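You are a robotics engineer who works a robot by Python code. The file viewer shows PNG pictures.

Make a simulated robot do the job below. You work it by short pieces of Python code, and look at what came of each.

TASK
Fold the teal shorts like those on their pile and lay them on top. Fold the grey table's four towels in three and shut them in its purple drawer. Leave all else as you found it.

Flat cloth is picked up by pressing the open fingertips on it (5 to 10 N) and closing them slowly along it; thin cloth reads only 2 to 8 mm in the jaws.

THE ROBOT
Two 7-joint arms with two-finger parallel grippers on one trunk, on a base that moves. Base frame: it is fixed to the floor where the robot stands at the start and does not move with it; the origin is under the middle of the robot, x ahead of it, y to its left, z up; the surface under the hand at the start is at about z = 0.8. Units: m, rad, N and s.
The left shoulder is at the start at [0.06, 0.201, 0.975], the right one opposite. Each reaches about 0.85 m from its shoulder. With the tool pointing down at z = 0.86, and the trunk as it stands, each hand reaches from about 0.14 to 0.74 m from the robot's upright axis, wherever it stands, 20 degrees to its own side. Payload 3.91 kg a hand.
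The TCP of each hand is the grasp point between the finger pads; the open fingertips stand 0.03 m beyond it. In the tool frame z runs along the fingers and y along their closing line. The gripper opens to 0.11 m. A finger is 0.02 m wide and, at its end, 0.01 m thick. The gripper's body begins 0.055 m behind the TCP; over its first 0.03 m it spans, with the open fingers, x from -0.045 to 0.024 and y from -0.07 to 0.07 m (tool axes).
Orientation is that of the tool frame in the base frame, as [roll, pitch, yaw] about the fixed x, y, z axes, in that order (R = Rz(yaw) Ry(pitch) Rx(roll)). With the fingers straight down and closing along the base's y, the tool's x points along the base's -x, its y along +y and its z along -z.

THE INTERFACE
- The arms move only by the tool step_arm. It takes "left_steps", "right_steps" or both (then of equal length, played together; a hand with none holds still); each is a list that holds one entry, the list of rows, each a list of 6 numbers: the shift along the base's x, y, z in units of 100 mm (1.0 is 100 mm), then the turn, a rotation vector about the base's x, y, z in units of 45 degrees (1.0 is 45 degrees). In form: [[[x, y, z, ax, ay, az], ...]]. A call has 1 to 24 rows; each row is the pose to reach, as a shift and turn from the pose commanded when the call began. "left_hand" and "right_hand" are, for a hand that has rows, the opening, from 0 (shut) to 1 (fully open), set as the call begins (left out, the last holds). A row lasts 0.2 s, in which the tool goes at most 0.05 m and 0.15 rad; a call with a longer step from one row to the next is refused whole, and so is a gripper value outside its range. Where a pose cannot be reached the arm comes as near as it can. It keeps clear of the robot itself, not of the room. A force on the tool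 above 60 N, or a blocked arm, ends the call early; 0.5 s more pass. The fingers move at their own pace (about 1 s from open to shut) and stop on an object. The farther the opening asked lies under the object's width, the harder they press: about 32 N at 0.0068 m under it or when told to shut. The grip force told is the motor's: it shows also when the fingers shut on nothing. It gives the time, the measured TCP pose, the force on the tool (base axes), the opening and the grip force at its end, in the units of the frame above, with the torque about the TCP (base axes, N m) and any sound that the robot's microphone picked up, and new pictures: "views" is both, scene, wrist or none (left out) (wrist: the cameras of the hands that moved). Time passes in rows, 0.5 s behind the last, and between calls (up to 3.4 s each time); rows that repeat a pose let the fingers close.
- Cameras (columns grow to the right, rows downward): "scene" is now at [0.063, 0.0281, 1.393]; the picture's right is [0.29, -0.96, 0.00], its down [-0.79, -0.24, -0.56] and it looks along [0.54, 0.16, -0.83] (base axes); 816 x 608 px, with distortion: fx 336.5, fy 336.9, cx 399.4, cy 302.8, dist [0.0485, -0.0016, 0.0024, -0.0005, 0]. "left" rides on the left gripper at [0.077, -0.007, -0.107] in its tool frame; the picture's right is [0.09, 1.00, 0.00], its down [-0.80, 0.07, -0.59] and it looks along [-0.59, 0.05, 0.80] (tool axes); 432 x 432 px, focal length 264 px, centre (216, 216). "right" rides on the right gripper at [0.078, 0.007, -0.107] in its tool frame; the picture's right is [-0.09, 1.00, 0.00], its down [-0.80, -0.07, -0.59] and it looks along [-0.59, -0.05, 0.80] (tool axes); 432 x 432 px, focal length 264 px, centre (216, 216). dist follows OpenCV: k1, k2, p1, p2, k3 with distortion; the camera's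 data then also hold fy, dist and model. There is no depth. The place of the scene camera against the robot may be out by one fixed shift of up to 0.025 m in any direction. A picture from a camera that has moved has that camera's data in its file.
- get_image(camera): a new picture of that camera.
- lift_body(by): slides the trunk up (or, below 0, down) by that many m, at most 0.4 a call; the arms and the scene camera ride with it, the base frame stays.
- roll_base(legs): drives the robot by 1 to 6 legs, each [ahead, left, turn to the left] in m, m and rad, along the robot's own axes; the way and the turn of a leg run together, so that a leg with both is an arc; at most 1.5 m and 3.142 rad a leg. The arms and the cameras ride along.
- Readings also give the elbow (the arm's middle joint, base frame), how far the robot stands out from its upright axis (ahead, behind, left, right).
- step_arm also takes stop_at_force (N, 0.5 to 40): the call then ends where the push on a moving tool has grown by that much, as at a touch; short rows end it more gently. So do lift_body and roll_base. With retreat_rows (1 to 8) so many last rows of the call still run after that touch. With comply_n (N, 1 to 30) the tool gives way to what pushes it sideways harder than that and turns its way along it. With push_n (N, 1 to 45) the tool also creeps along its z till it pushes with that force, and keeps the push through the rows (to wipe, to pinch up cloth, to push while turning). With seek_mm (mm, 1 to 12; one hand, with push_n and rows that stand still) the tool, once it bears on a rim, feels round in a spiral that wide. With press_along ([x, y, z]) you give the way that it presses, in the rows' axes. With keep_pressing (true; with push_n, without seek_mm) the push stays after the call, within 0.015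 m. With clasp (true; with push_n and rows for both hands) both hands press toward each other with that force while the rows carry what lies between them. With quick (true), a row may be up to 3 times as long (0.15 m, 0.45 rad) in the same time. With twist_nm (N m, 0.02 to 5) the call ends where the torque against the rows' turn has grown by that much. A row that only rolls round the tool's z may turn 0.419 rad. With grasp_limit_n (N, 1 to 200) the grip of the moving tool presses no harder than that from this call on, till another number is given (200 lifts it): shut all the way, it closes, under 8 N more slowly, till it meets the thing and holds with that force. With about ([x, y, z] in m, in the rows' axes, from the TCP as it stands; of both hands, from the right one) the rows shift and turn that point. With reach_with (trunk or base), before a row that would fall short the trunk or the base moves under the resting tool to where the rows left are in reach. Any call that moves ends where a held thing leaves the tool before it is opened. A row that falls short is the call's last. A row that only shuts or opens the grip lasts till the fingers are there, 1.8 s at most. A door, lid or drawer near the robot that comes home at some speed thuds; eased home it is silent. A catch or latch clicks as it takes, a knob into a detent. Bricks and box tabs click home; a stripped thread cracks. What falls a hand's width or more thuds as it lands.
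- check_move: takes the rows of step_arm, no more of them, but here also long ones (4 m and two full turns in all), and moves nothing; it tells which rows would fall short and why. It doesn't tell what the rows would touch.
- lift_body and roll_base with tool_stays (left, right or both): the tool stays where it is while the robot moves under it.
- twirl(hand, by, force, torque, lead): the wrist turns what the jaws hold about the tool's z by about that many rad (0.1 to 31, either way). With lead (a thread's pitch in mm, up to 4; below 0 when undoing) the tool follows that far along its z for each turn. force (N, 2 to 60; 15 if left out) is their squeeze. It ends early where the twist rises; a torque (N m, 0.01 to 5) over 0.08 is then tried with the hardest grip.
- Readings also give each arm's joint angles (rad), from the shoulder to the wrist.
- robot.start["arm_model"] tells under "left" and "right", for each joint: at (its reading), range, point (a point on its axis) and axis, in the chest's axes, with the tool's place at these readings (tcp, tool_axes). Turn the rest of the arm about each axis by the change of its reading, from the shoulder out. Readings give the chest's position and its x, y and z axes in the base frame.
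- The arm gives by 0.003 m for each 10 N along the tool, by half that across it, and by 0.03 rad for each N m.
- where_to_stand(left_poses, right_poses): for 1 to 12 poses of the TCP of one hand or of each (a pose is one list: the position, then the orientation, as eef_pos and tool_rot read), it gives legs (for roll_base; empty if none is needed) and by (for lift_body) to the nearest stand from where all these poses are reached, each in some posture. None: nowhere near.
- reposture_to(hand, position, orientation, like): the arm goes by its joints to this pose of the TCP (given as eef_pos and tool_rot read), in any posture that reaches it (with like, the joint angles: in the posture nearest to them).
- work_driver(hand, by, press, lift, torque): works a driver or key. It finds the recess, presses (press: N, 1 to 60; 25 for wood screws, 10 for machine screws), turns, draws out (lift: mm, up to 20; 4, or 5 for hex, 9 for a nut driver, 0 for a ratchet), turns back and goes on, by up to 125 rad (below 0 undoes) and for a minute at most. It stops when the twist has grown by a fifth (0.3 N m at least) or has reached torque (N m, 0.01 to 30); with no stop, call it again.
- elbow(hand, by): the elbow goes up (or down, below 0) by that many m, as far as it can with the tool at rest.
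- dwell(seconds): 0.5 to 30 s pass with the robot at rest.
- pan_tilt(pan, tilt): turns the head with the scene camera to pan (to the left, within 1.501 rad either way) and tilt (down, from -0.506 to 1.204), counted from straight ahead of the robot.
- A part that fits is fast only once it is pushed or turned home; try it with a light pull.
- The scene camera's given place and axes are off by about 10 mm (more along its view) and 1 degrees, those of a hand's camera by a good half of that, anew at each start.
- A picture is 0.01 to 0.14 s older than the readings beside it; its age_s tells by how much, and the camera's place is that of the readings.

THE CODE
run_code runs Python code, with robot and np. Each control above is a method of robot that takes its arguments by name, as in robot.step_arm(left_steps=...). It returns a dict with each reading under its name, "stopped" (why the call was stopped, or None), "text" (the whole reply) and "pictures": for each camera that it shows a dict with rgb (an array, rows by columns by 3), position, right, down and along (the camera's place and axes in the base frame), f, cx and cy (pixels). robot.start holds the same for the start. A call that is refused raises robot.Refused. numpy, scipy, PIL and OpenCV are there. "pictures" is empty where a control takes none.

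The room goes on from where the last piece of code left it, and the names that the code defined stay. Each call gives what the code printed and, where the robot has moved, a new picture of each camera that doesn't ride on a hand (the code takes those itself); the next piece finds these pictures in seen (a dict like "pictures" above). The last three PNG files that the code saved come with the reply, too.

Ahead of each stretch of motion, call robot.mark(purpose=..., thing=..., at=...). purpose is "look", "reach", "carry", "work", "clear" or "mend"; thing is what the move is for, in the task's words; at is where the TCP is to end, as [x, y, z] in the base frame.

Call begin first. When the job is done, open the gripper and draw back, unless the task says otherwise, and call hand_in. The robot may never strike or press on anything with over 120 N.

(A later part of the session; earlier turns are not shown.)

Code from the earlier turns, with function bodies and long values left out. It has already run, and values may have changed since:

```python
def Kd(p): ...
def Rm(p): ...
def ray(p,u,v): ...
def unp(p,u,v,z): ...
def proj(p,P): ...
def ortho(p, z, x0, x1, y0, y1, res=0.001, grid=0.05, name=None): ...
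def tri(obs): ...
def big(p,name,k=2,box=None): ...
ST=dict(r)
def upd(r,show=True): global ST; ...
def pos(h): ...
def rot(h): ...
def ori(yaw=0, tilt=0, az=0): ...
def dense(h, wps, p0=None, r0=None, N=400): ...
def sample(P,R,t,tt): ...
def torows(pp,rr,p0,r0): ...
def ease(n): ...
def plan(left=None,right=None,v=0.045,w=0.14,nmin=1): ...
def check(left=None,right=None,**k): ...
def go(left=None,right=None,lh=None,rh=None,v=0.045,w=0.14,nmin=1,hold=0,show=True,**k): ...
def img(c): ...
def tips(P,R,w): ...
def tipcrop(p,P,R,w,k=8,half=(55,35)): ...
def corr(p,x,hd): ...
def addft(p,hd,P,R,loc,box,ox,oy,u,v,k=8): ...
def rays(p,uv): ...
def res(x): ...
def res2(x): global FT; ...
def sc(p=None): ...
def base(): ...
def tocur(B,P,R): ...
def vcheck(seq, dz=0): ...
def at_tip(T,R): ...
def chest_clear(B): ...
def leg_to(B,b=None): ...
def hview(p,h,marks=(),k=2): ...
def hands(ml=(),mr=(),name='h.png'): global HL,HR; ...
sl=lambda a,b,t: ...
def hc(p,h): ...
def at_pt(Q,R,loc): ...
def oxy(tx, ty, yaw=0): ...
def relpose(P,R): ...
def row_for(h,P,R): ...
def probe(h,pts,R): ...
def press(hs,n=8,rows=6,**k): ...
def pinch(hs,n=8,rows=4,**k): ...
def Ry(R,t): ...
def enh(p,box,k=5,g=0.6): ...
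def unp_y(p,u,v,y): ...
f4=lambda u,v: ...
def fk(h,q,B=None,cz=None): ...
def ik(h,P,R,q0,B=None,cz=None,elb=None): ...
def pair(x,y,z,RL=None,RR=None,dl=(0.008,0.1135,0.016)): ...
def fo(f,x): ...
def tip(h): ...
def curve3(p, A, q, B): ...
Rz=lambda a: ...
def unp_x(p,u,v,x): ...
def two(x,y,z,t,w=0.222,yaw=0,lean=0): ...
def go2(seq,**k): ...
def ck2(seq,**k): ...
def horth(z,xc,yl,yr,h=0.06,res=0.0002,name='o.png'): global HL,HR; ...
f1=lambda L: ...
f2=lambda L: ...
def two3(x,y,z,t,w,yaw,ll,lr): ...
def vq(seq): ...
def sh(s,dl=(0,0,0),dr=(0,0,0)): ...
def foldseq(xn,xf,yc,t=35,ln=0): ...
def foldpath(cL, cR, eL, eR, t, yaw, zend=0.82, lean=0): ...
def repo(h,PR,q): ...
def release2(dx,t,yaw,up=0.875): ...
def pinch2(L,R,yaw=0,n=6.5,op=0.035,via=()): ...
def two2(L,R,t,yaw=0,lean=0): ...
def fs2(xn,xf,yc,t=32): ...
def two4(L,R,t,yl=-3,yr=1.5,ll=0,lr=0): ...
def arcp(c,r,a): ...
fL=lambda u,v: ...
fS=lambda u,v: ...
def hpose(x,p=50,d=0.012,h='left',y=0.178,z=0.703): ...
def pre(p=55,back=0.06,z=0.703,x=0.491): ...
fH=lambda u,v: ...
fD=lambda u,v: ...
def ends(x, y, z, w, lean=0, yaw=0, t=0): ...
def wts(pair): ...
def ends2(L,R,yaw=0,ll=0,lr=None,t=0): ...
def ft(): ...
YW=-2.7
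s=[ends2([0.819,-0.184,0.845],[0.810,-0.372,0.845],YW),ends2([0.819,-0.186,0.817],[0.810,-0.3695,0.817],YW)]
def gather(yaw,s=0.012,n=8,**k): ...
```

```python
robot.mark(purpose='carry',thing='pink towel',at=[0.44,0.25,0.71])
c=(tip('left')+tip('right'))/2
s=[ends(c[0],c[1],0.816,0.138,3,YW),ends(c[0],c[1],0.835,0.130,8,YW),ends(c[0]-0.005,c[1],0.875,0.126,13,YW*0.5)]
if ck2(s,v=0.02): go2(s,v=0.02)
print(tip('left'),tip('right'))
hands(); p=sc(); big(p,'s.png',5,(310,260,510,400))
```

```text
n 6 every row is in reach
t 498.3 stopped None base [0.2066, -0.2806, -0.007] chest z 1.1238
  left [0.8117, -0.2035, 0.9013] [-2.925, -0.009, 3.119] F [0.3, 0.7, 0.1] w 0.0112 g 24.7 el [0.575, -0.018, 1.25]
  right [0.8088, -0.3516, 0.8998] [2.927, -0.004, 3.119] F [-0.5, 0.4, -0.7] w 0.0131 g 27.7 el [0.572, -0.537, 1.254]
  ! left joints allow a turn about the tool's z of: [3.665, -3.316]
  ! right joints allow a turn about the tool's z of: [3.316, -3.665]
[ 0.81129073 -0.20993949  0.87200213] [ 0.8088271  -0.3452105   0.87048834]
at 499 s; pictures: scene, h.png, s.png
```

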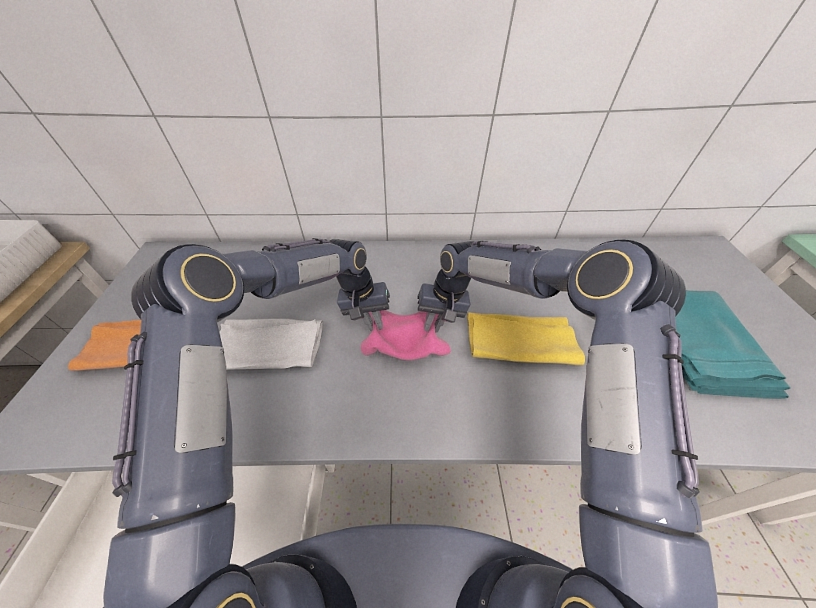

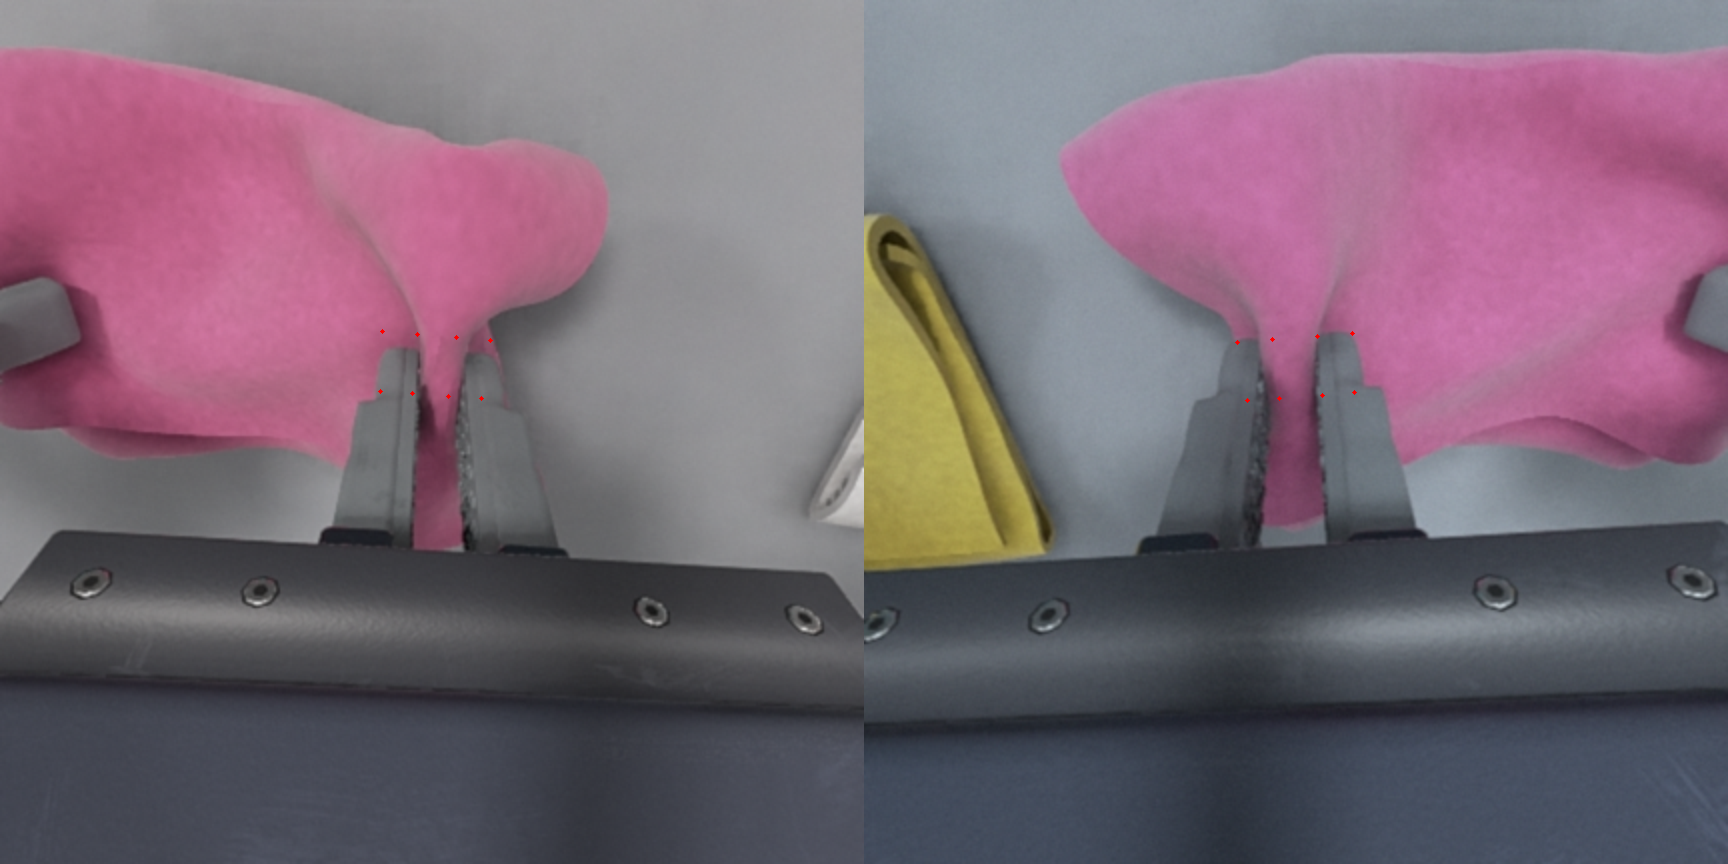

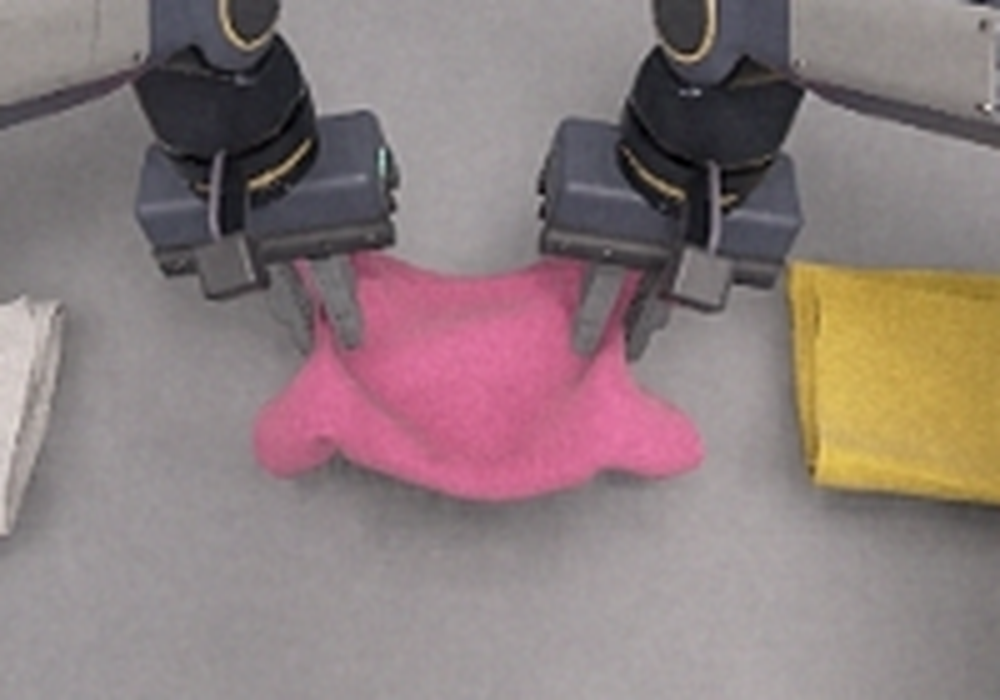

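```python
c=(tip('left')+tip('right'))/2
s=[ends(c[0]-0.05,c[1],0.915,0.142,13,-0.4)]
if ck2(s,v=0.03): go2(s,v=0.03)
r=upd(robot.roll_base(legs=[leg_to([0.03,0.178,0])]))
print(tip('left'),tip('right'))
hands(); p=sc(); big(p,'s.png',3,(160,260,660,560))
```

```text
n 3 every row is in reach
t 499.7 stopped None base [0.2066, -0.2806, -0.007] chest z 1.1237
  left [0.7604, -0.1996, 0.9443] [-2.913, 0.004, 3.135] F [0.1, -0.4, 0.8] w 0.0112 g 24.9 el [0.54, 0.004, 1.306]
  right [0.7587, -0.3544, 0.9439] [2.915, -0.002, 3.133] F [-0.5, 0.7, -0.7] w 0.0131 g 27.3 el [0.539, -0.557, 1.306]
  ! left joints allow a turn about the tool's z of: [3.84, -3.491]
  ! right joints allow a turn about the tool's z of: [3.491, -3.84]
t 503.1 stopped None base [0.0347, 0.1778, -0.007] chest z 1.1238
  left [0.5885, 0.2542, 0.9442] [-2.915, 0.004, 3.133] F [-0.1, 0.3, 0.6] w 0.0112 g 25.1 el [0.369, 0.457, 1.306]
  right [0.5865, 0.0991, 0.9441] [2.915, -0.002, 3.131] F [-0.2, 0.6, -0.3] w 0.0131 g 26.9 el [0.366, -0.103, 1.307]
[0.58855902 0.24745949 0.91496711] [0.58651293 0.10584    0.91486693]
at 503 s; pictures: scene, h.png, s.png
```

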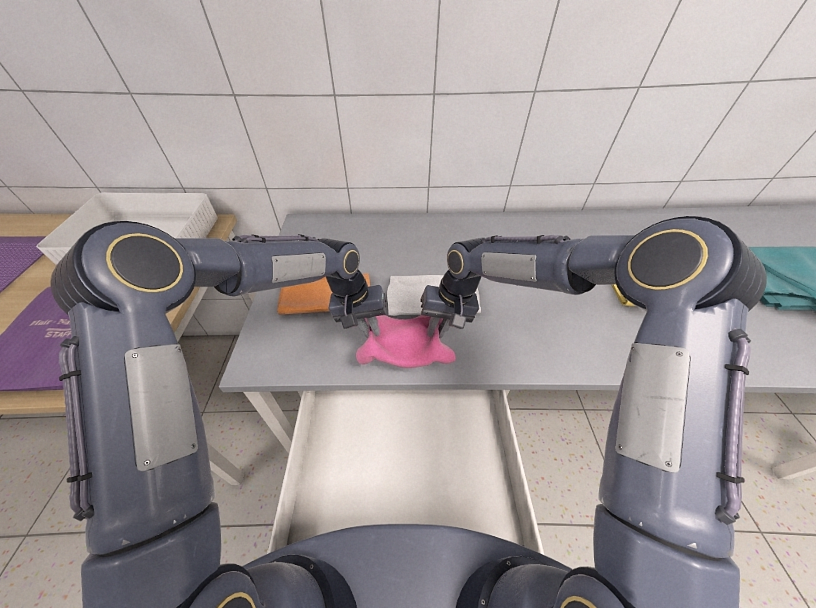

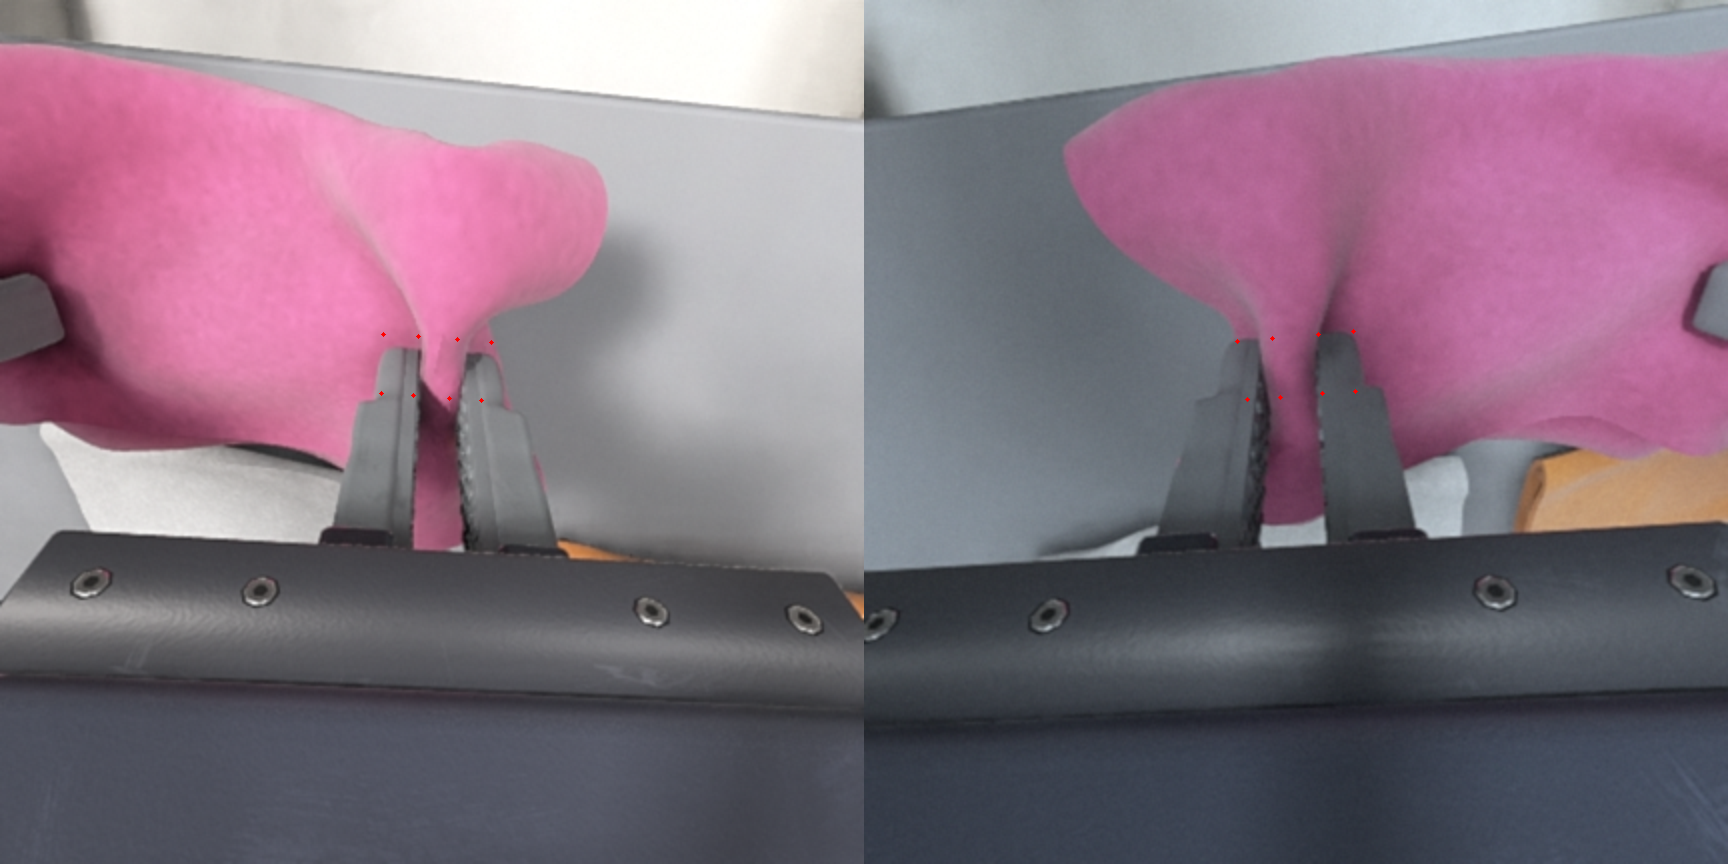

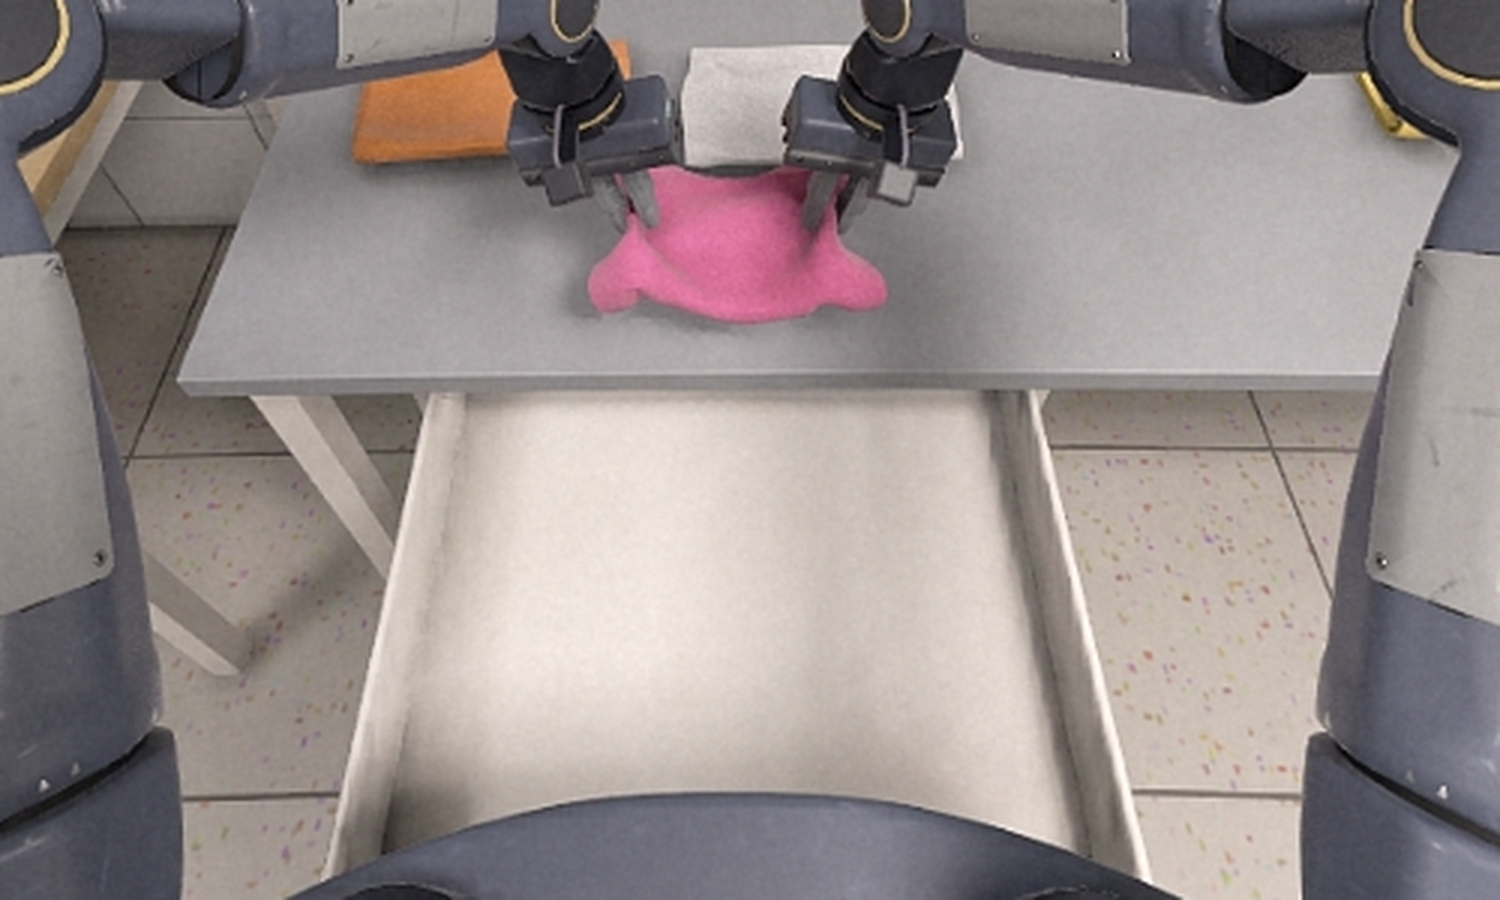

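```python
def simq(seq):
    q={h:np.array(ST[h+'_joint angles']) for h in('left','right')}
    for s in seq:
        o=[]
        for i,h in enumerate(('left','right')):
            q[h],e,el=ik(h,s[i][0],s[i][1],q[h]); o+=[np.round(q[h],2),round(e,4),np.round(el,2)]
        print(*o)
s=[ends(0.47,0.178,0.895,0.144,10),ends(0.425,0.178,0.83,0.146,7),ends(0.432,0.178,0.76,0.148,5),ends(0.445,0.178,0.725,0.149,4)]
print(ST['left_joint angles']);simq(s+[ends(0.445,0.178,0.68,0.15,4)]); ck2(s)
p=sc(); ortho(p,0.755,0.2,0.6,-0.15,0.52,0.0005,0.05,'o.png');
```

```text
[0.047, 0.942, 0.337, 1.403, -0.508, 0.906, 0.487]
[-0.03  0.77  0.23  1.88 -0.59  0.63  0.71] 0.0 [0.33 0.45 1.35] [-0.05  0.78  0.23  1.87 -0.59  0.63  0.72] 0.0 [ 0.33 -0.1   1.35]
[-0.19  0.89  0.02  2.01 -0.71  0.37  0.89] 0.0 [0.35 0.4  1.34] [-0.2   0.9   0.02  2.   -0.71  0.38  0.89] 0.0 [ 0.35 -0.05  1.34]
[-0.25  1.11 -0.11  1.91 -0.75  0.24  0.94] 0.0 [0.39 0.36 1.29] [-0.26  1.11 -0.1   1.9  -0.75  0.25  0.95] 0.0 [ 0.39 -0.    1.29]
[-0.24  1.22 -0.13  1.81 -0.76  0.22  0.94] 0.0 [0.4  0.35 1.26] [-0.25  1.22 -0.12  1.8  -0.76  0.23  0.95] 0.0 [0.4  0.01 1.26]
[-0.23  1.35 -0.17  1.73 -0.77  0.16  0.96] 0.0 [0.42 0.33 1.22] [-0.24  1.36 -0.16  1.72 -0.77  0.17  0.96] 0.0 [0.42 0.02 1.22]
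n 9 every row is in reach
at 503 s; pictures: scene, o.png
```

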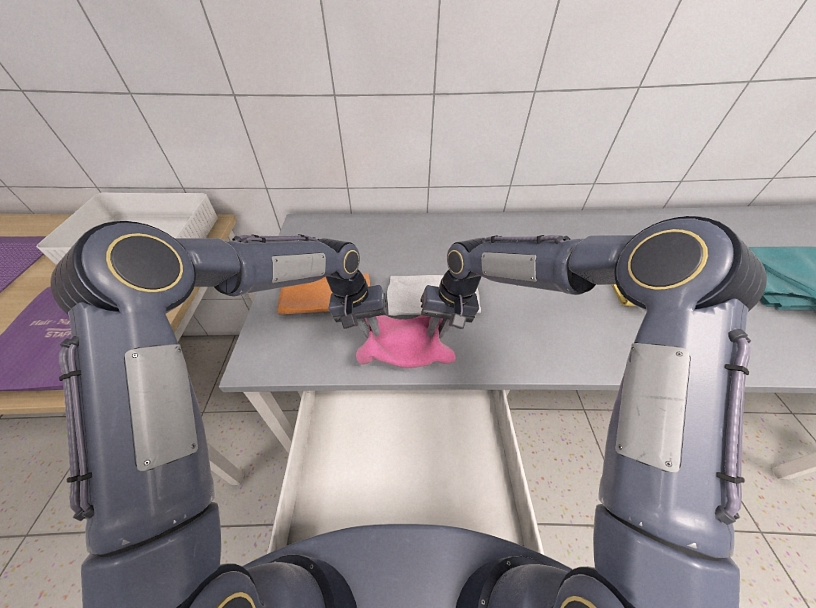

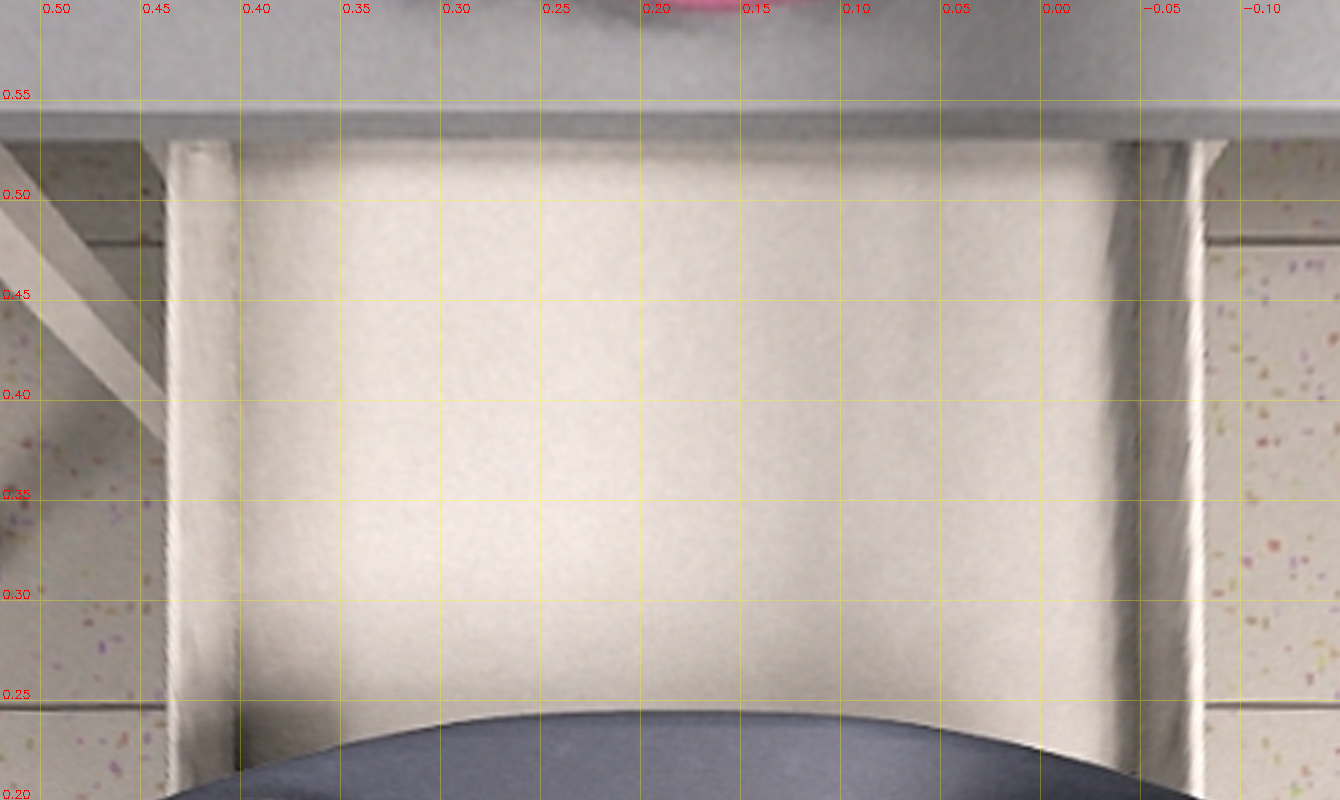

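```python
s=[ends(0.475,0.178,0.897,0.144,9),ends(0.428,0.178,0.835,0.146,5,0,-2),ends(0.433,0.178,0.77,0.148,3,0,-3),ends(0.442,0.178,0.725,0.149,3,0,-3)]
if ck2(s,v=0.035): go2(s,v=0.035)
print(ST['left_joint angles'],ST['right_joint angles'])
hands(); p=sc(); big(p,'s.png',5,(260,330,560,530))
```

```text
n 12 every row is in reach
t 505.9 stopped None base [0.0347, 0.1777, -0.007] chest z 1.1234
  left [0.443, 0.2531, 0.7544] [-3.086, -0.052, 3.14] F [0.1, -3.1, 0.7] w 0.0109 g 23.8 el [0.407, 0.363, 1.253]
  right [0.4431, 0.1031, 0.7542] [3.084, -0.054, 3.142] F [-0.2, 4.1, -0.6] w 0.0131 g 27.3 el [0.406, -0.009, 1.251]
  ! left joints allow a turn about the tool's z of: [4.189, -3.665]
  ! right joints allow a turn about the tool's z of: [3.665, -4.189]
[-0.18, 1.218, -0.052, 1.785, -0.791, 0.33, 0.948] [-0.188, 1.225, -0.045, 1.775, -0.782, 0.34, 0.941]
at 506 s; pictures: scene, h.png, s.png
```

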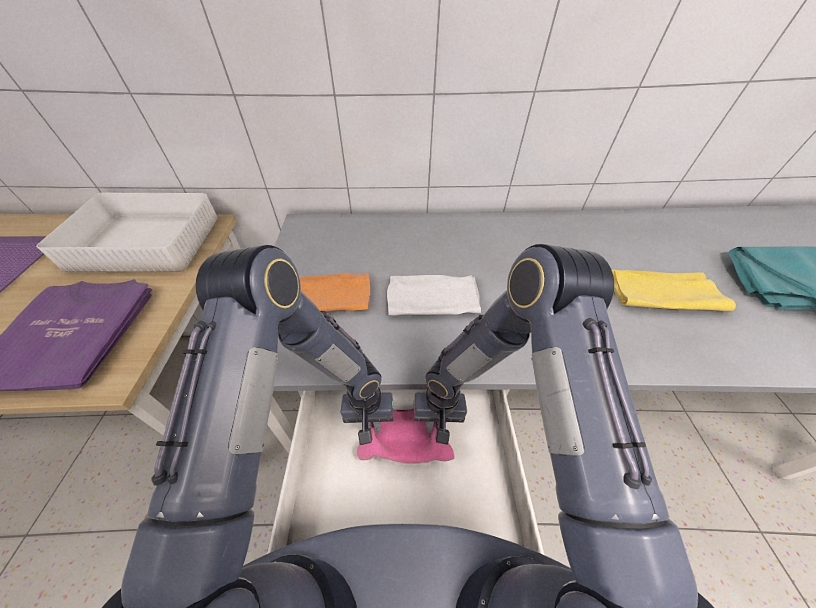

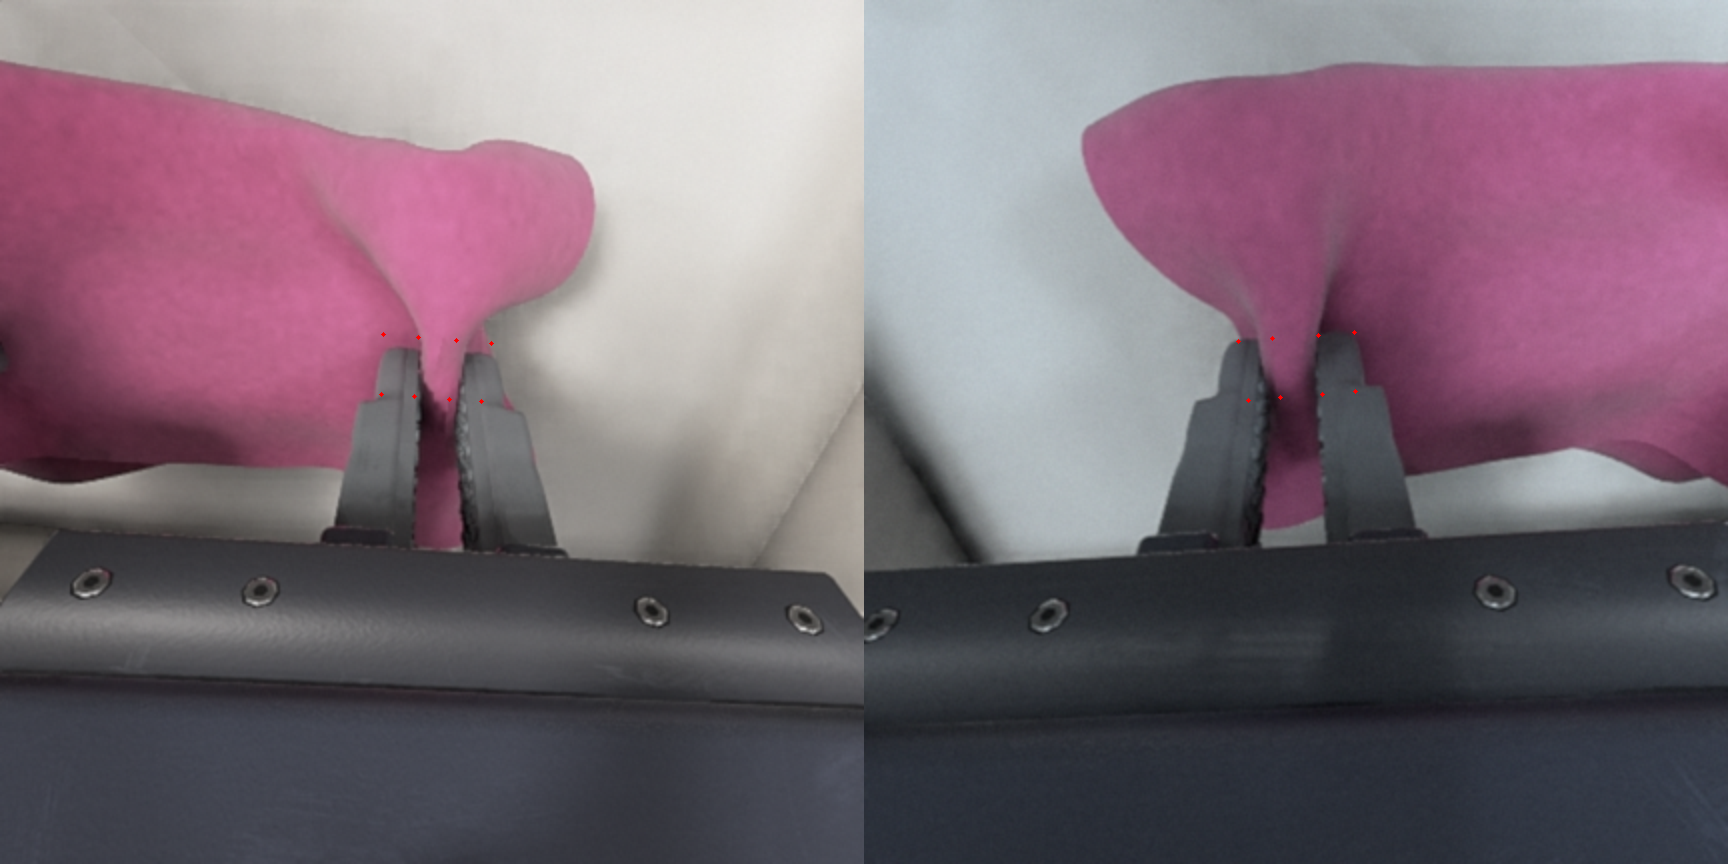

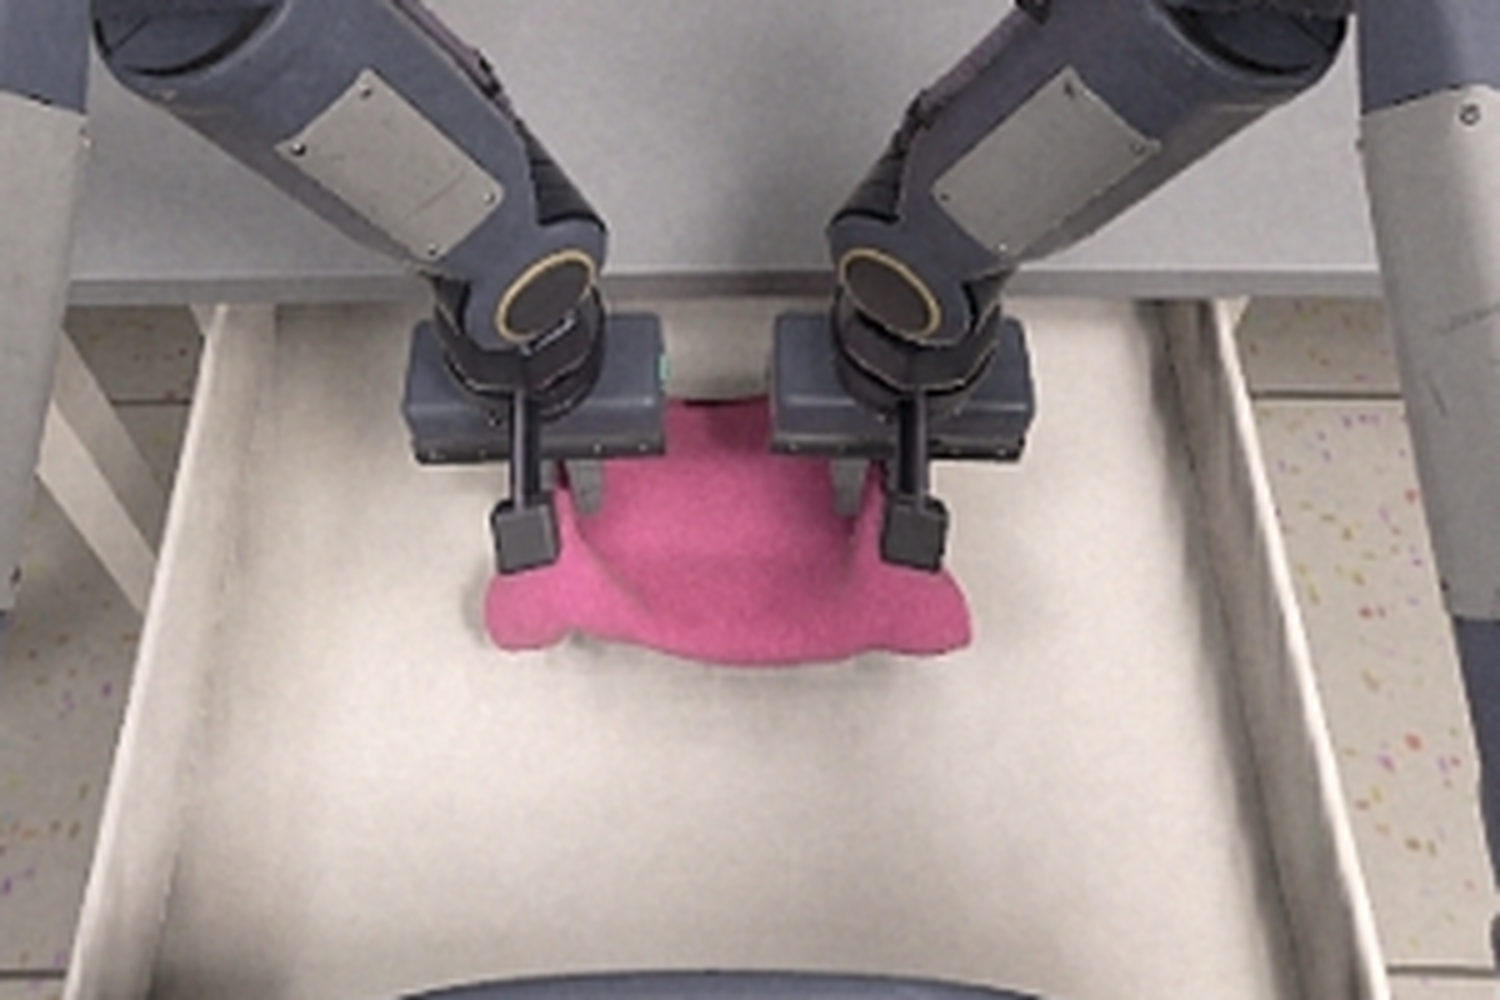

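```python
s=[ends(0.447,0.178,0.692,0.146,1.5,0,-1)]
go2(s,v=0.02,show=False)
rows=[[0,0,-0.04*i,0,0,0] for i in range(1,8)]
r=upd(robot.step_arm(left_steps=[rows],right_steps=[rows],stop_at_force=2.5))
print(tip('left'),tip('right'))
hands(); p=sc(); big(p,'s.png',5,(260,350,560,530))
```

```text
t 508.5 stopped stopped in row 5 (left hand): the force on the tool changed by as much as was asked; the commanded pose now lies on the row's line, as far along as the tool got base [0.0347, 0.1777, -0.007] chest z 1.1234
  left [0.448, 0.2513, 0.7103] [-3.112, -0.025, 3.138] F [0.1, -2.1, 2.6] w 0.0106 g 23.6 el [0.416, 0.331, 1.218]
  right [0.4477, 0.1041, 0.7105] [3.114, -0.018, -3.14] F [-0.4, 1.9, 0.0] w 0.0131 g 27.8 el [0.414, 0.027, 1.218]
  ! left joints allow a turn about the tool's z of: [4.363, -3.665]
  ! right joints allow a turn about the tool's z of: [3.665, -4.363]
  ! stopped in row 5 (left hand): the force on the tool changed by as much as was asked; the commanded pose now lies on the row's line, as far along as the tool got
[0.44724722 0.25041505 0.68032251] [0.44715892 0.10492681 0.68051628]
at 509 s; pictures: scene, h.png, s.png
```

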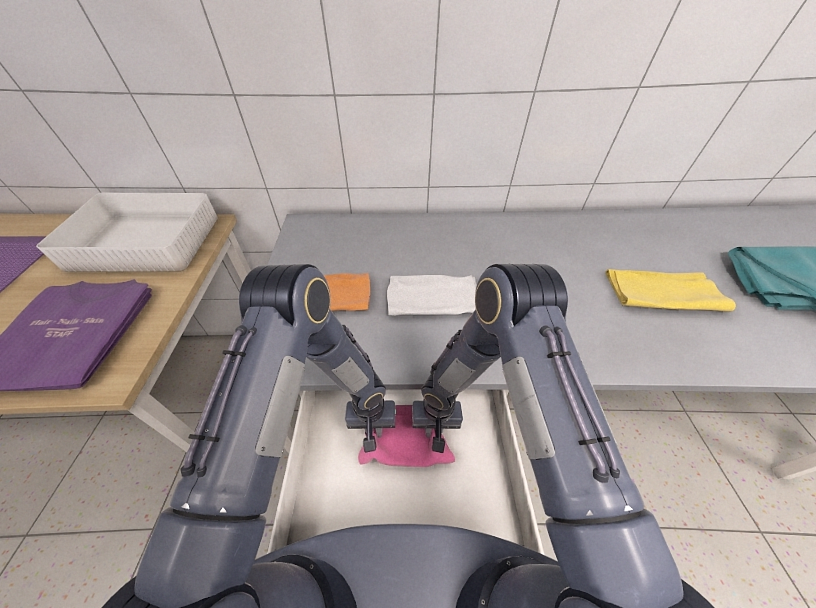

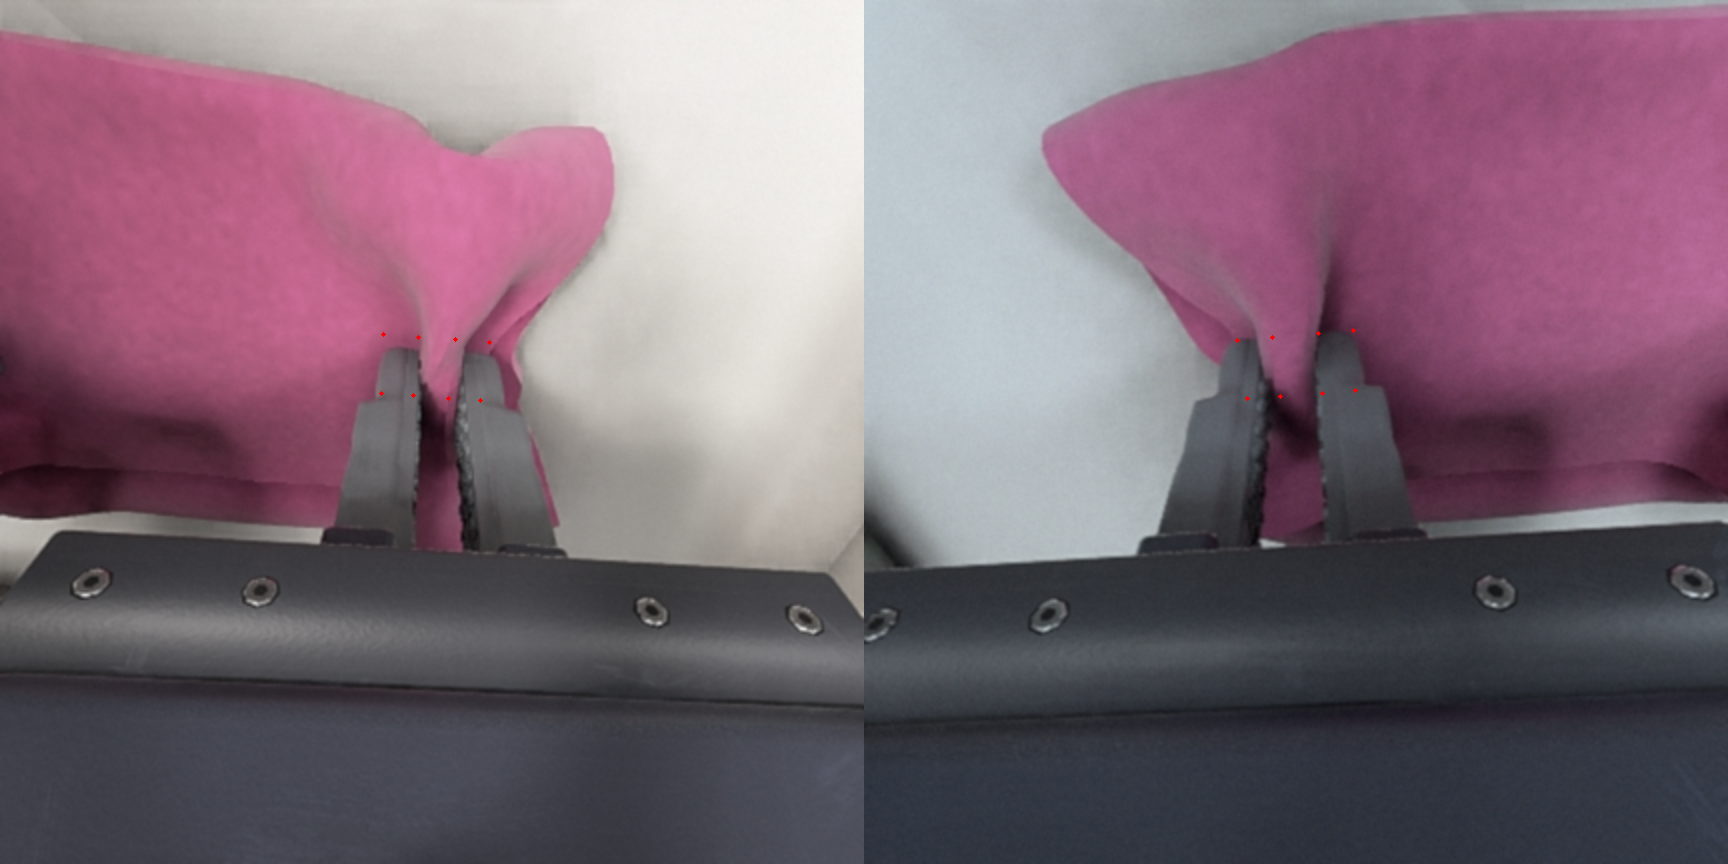

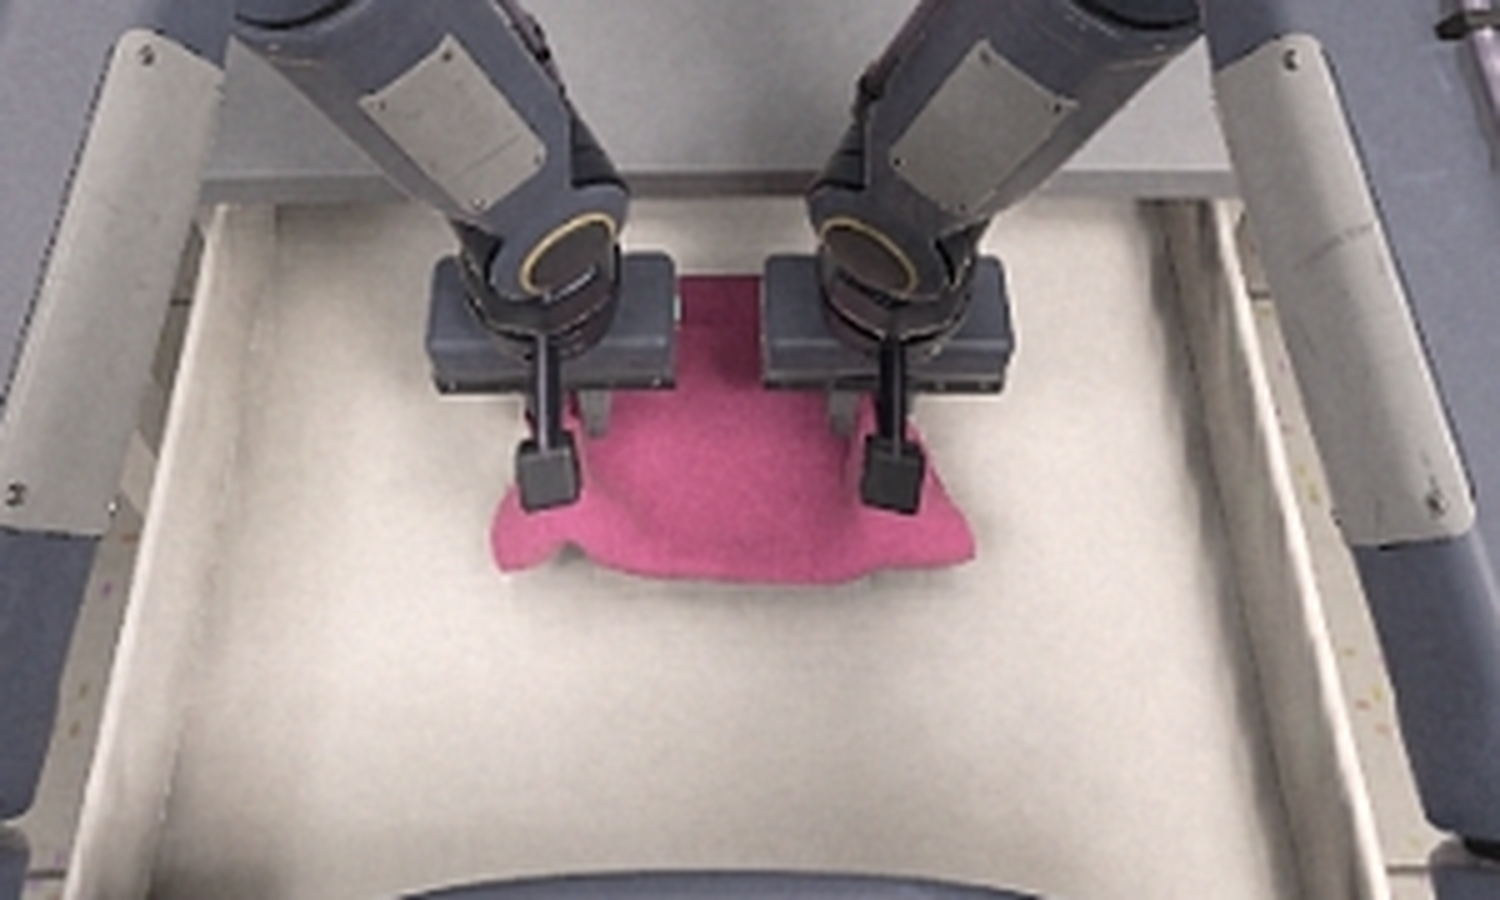

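```python
robot.mark(purpose='clear',thing='pink towel',at=[0.44,0.28,0.75])
def ungather(s=0.024,op=0.062,n=3.5,yaw=0):
    d=Rz(yaw).apply([0,1,0])*s/0.1
    fr=[0.05,0.35,0.7,1]
    return upd(robot.step_arm(left_steps=[[[*map(float,d*f),0,0,0] for f in fr]],right_steps=[[[*map(float,-d*f),0,0,0] for f in fr]],left_hand=op/0.11,right_hand=op/0.11,push_n=n,press_along=[0,0,-1]))
ungather()
print(tip('left'),tip('right'))
hands(); p=sc(); big(p,'s.png',5,(260,350,560,530))
```

```text
t 510.3 stopped None base [0.0347, 0.1777, -0.007] chest z 1.1234
  left [0.448, 0.2767, 0.7103] [-3.117, -0.023, 3.138] F [0.4, 0.4, 0.8] w 0.0624 g 0.1 el [0.417, 0.346, 1.22]
  right [0.4477, 0.0787, 0.7104] [3.119, -0.012, -3.14] F [-0.1, 0.3, -0.3] w 0.0621 g 0.0 el [0.415, 0.013, 1.221]
  ! left joints allow a turn about the tool's z of: [4.363, -3.84]
  ! right joints allow a turn about the tool's z of: [3.84, -4.363]
[0.44730762 0.27596478 0.680317  ] [0.44733902 0.07937715 0.68040982]
at 510 s; pictures: scene, h.png, s.png
```

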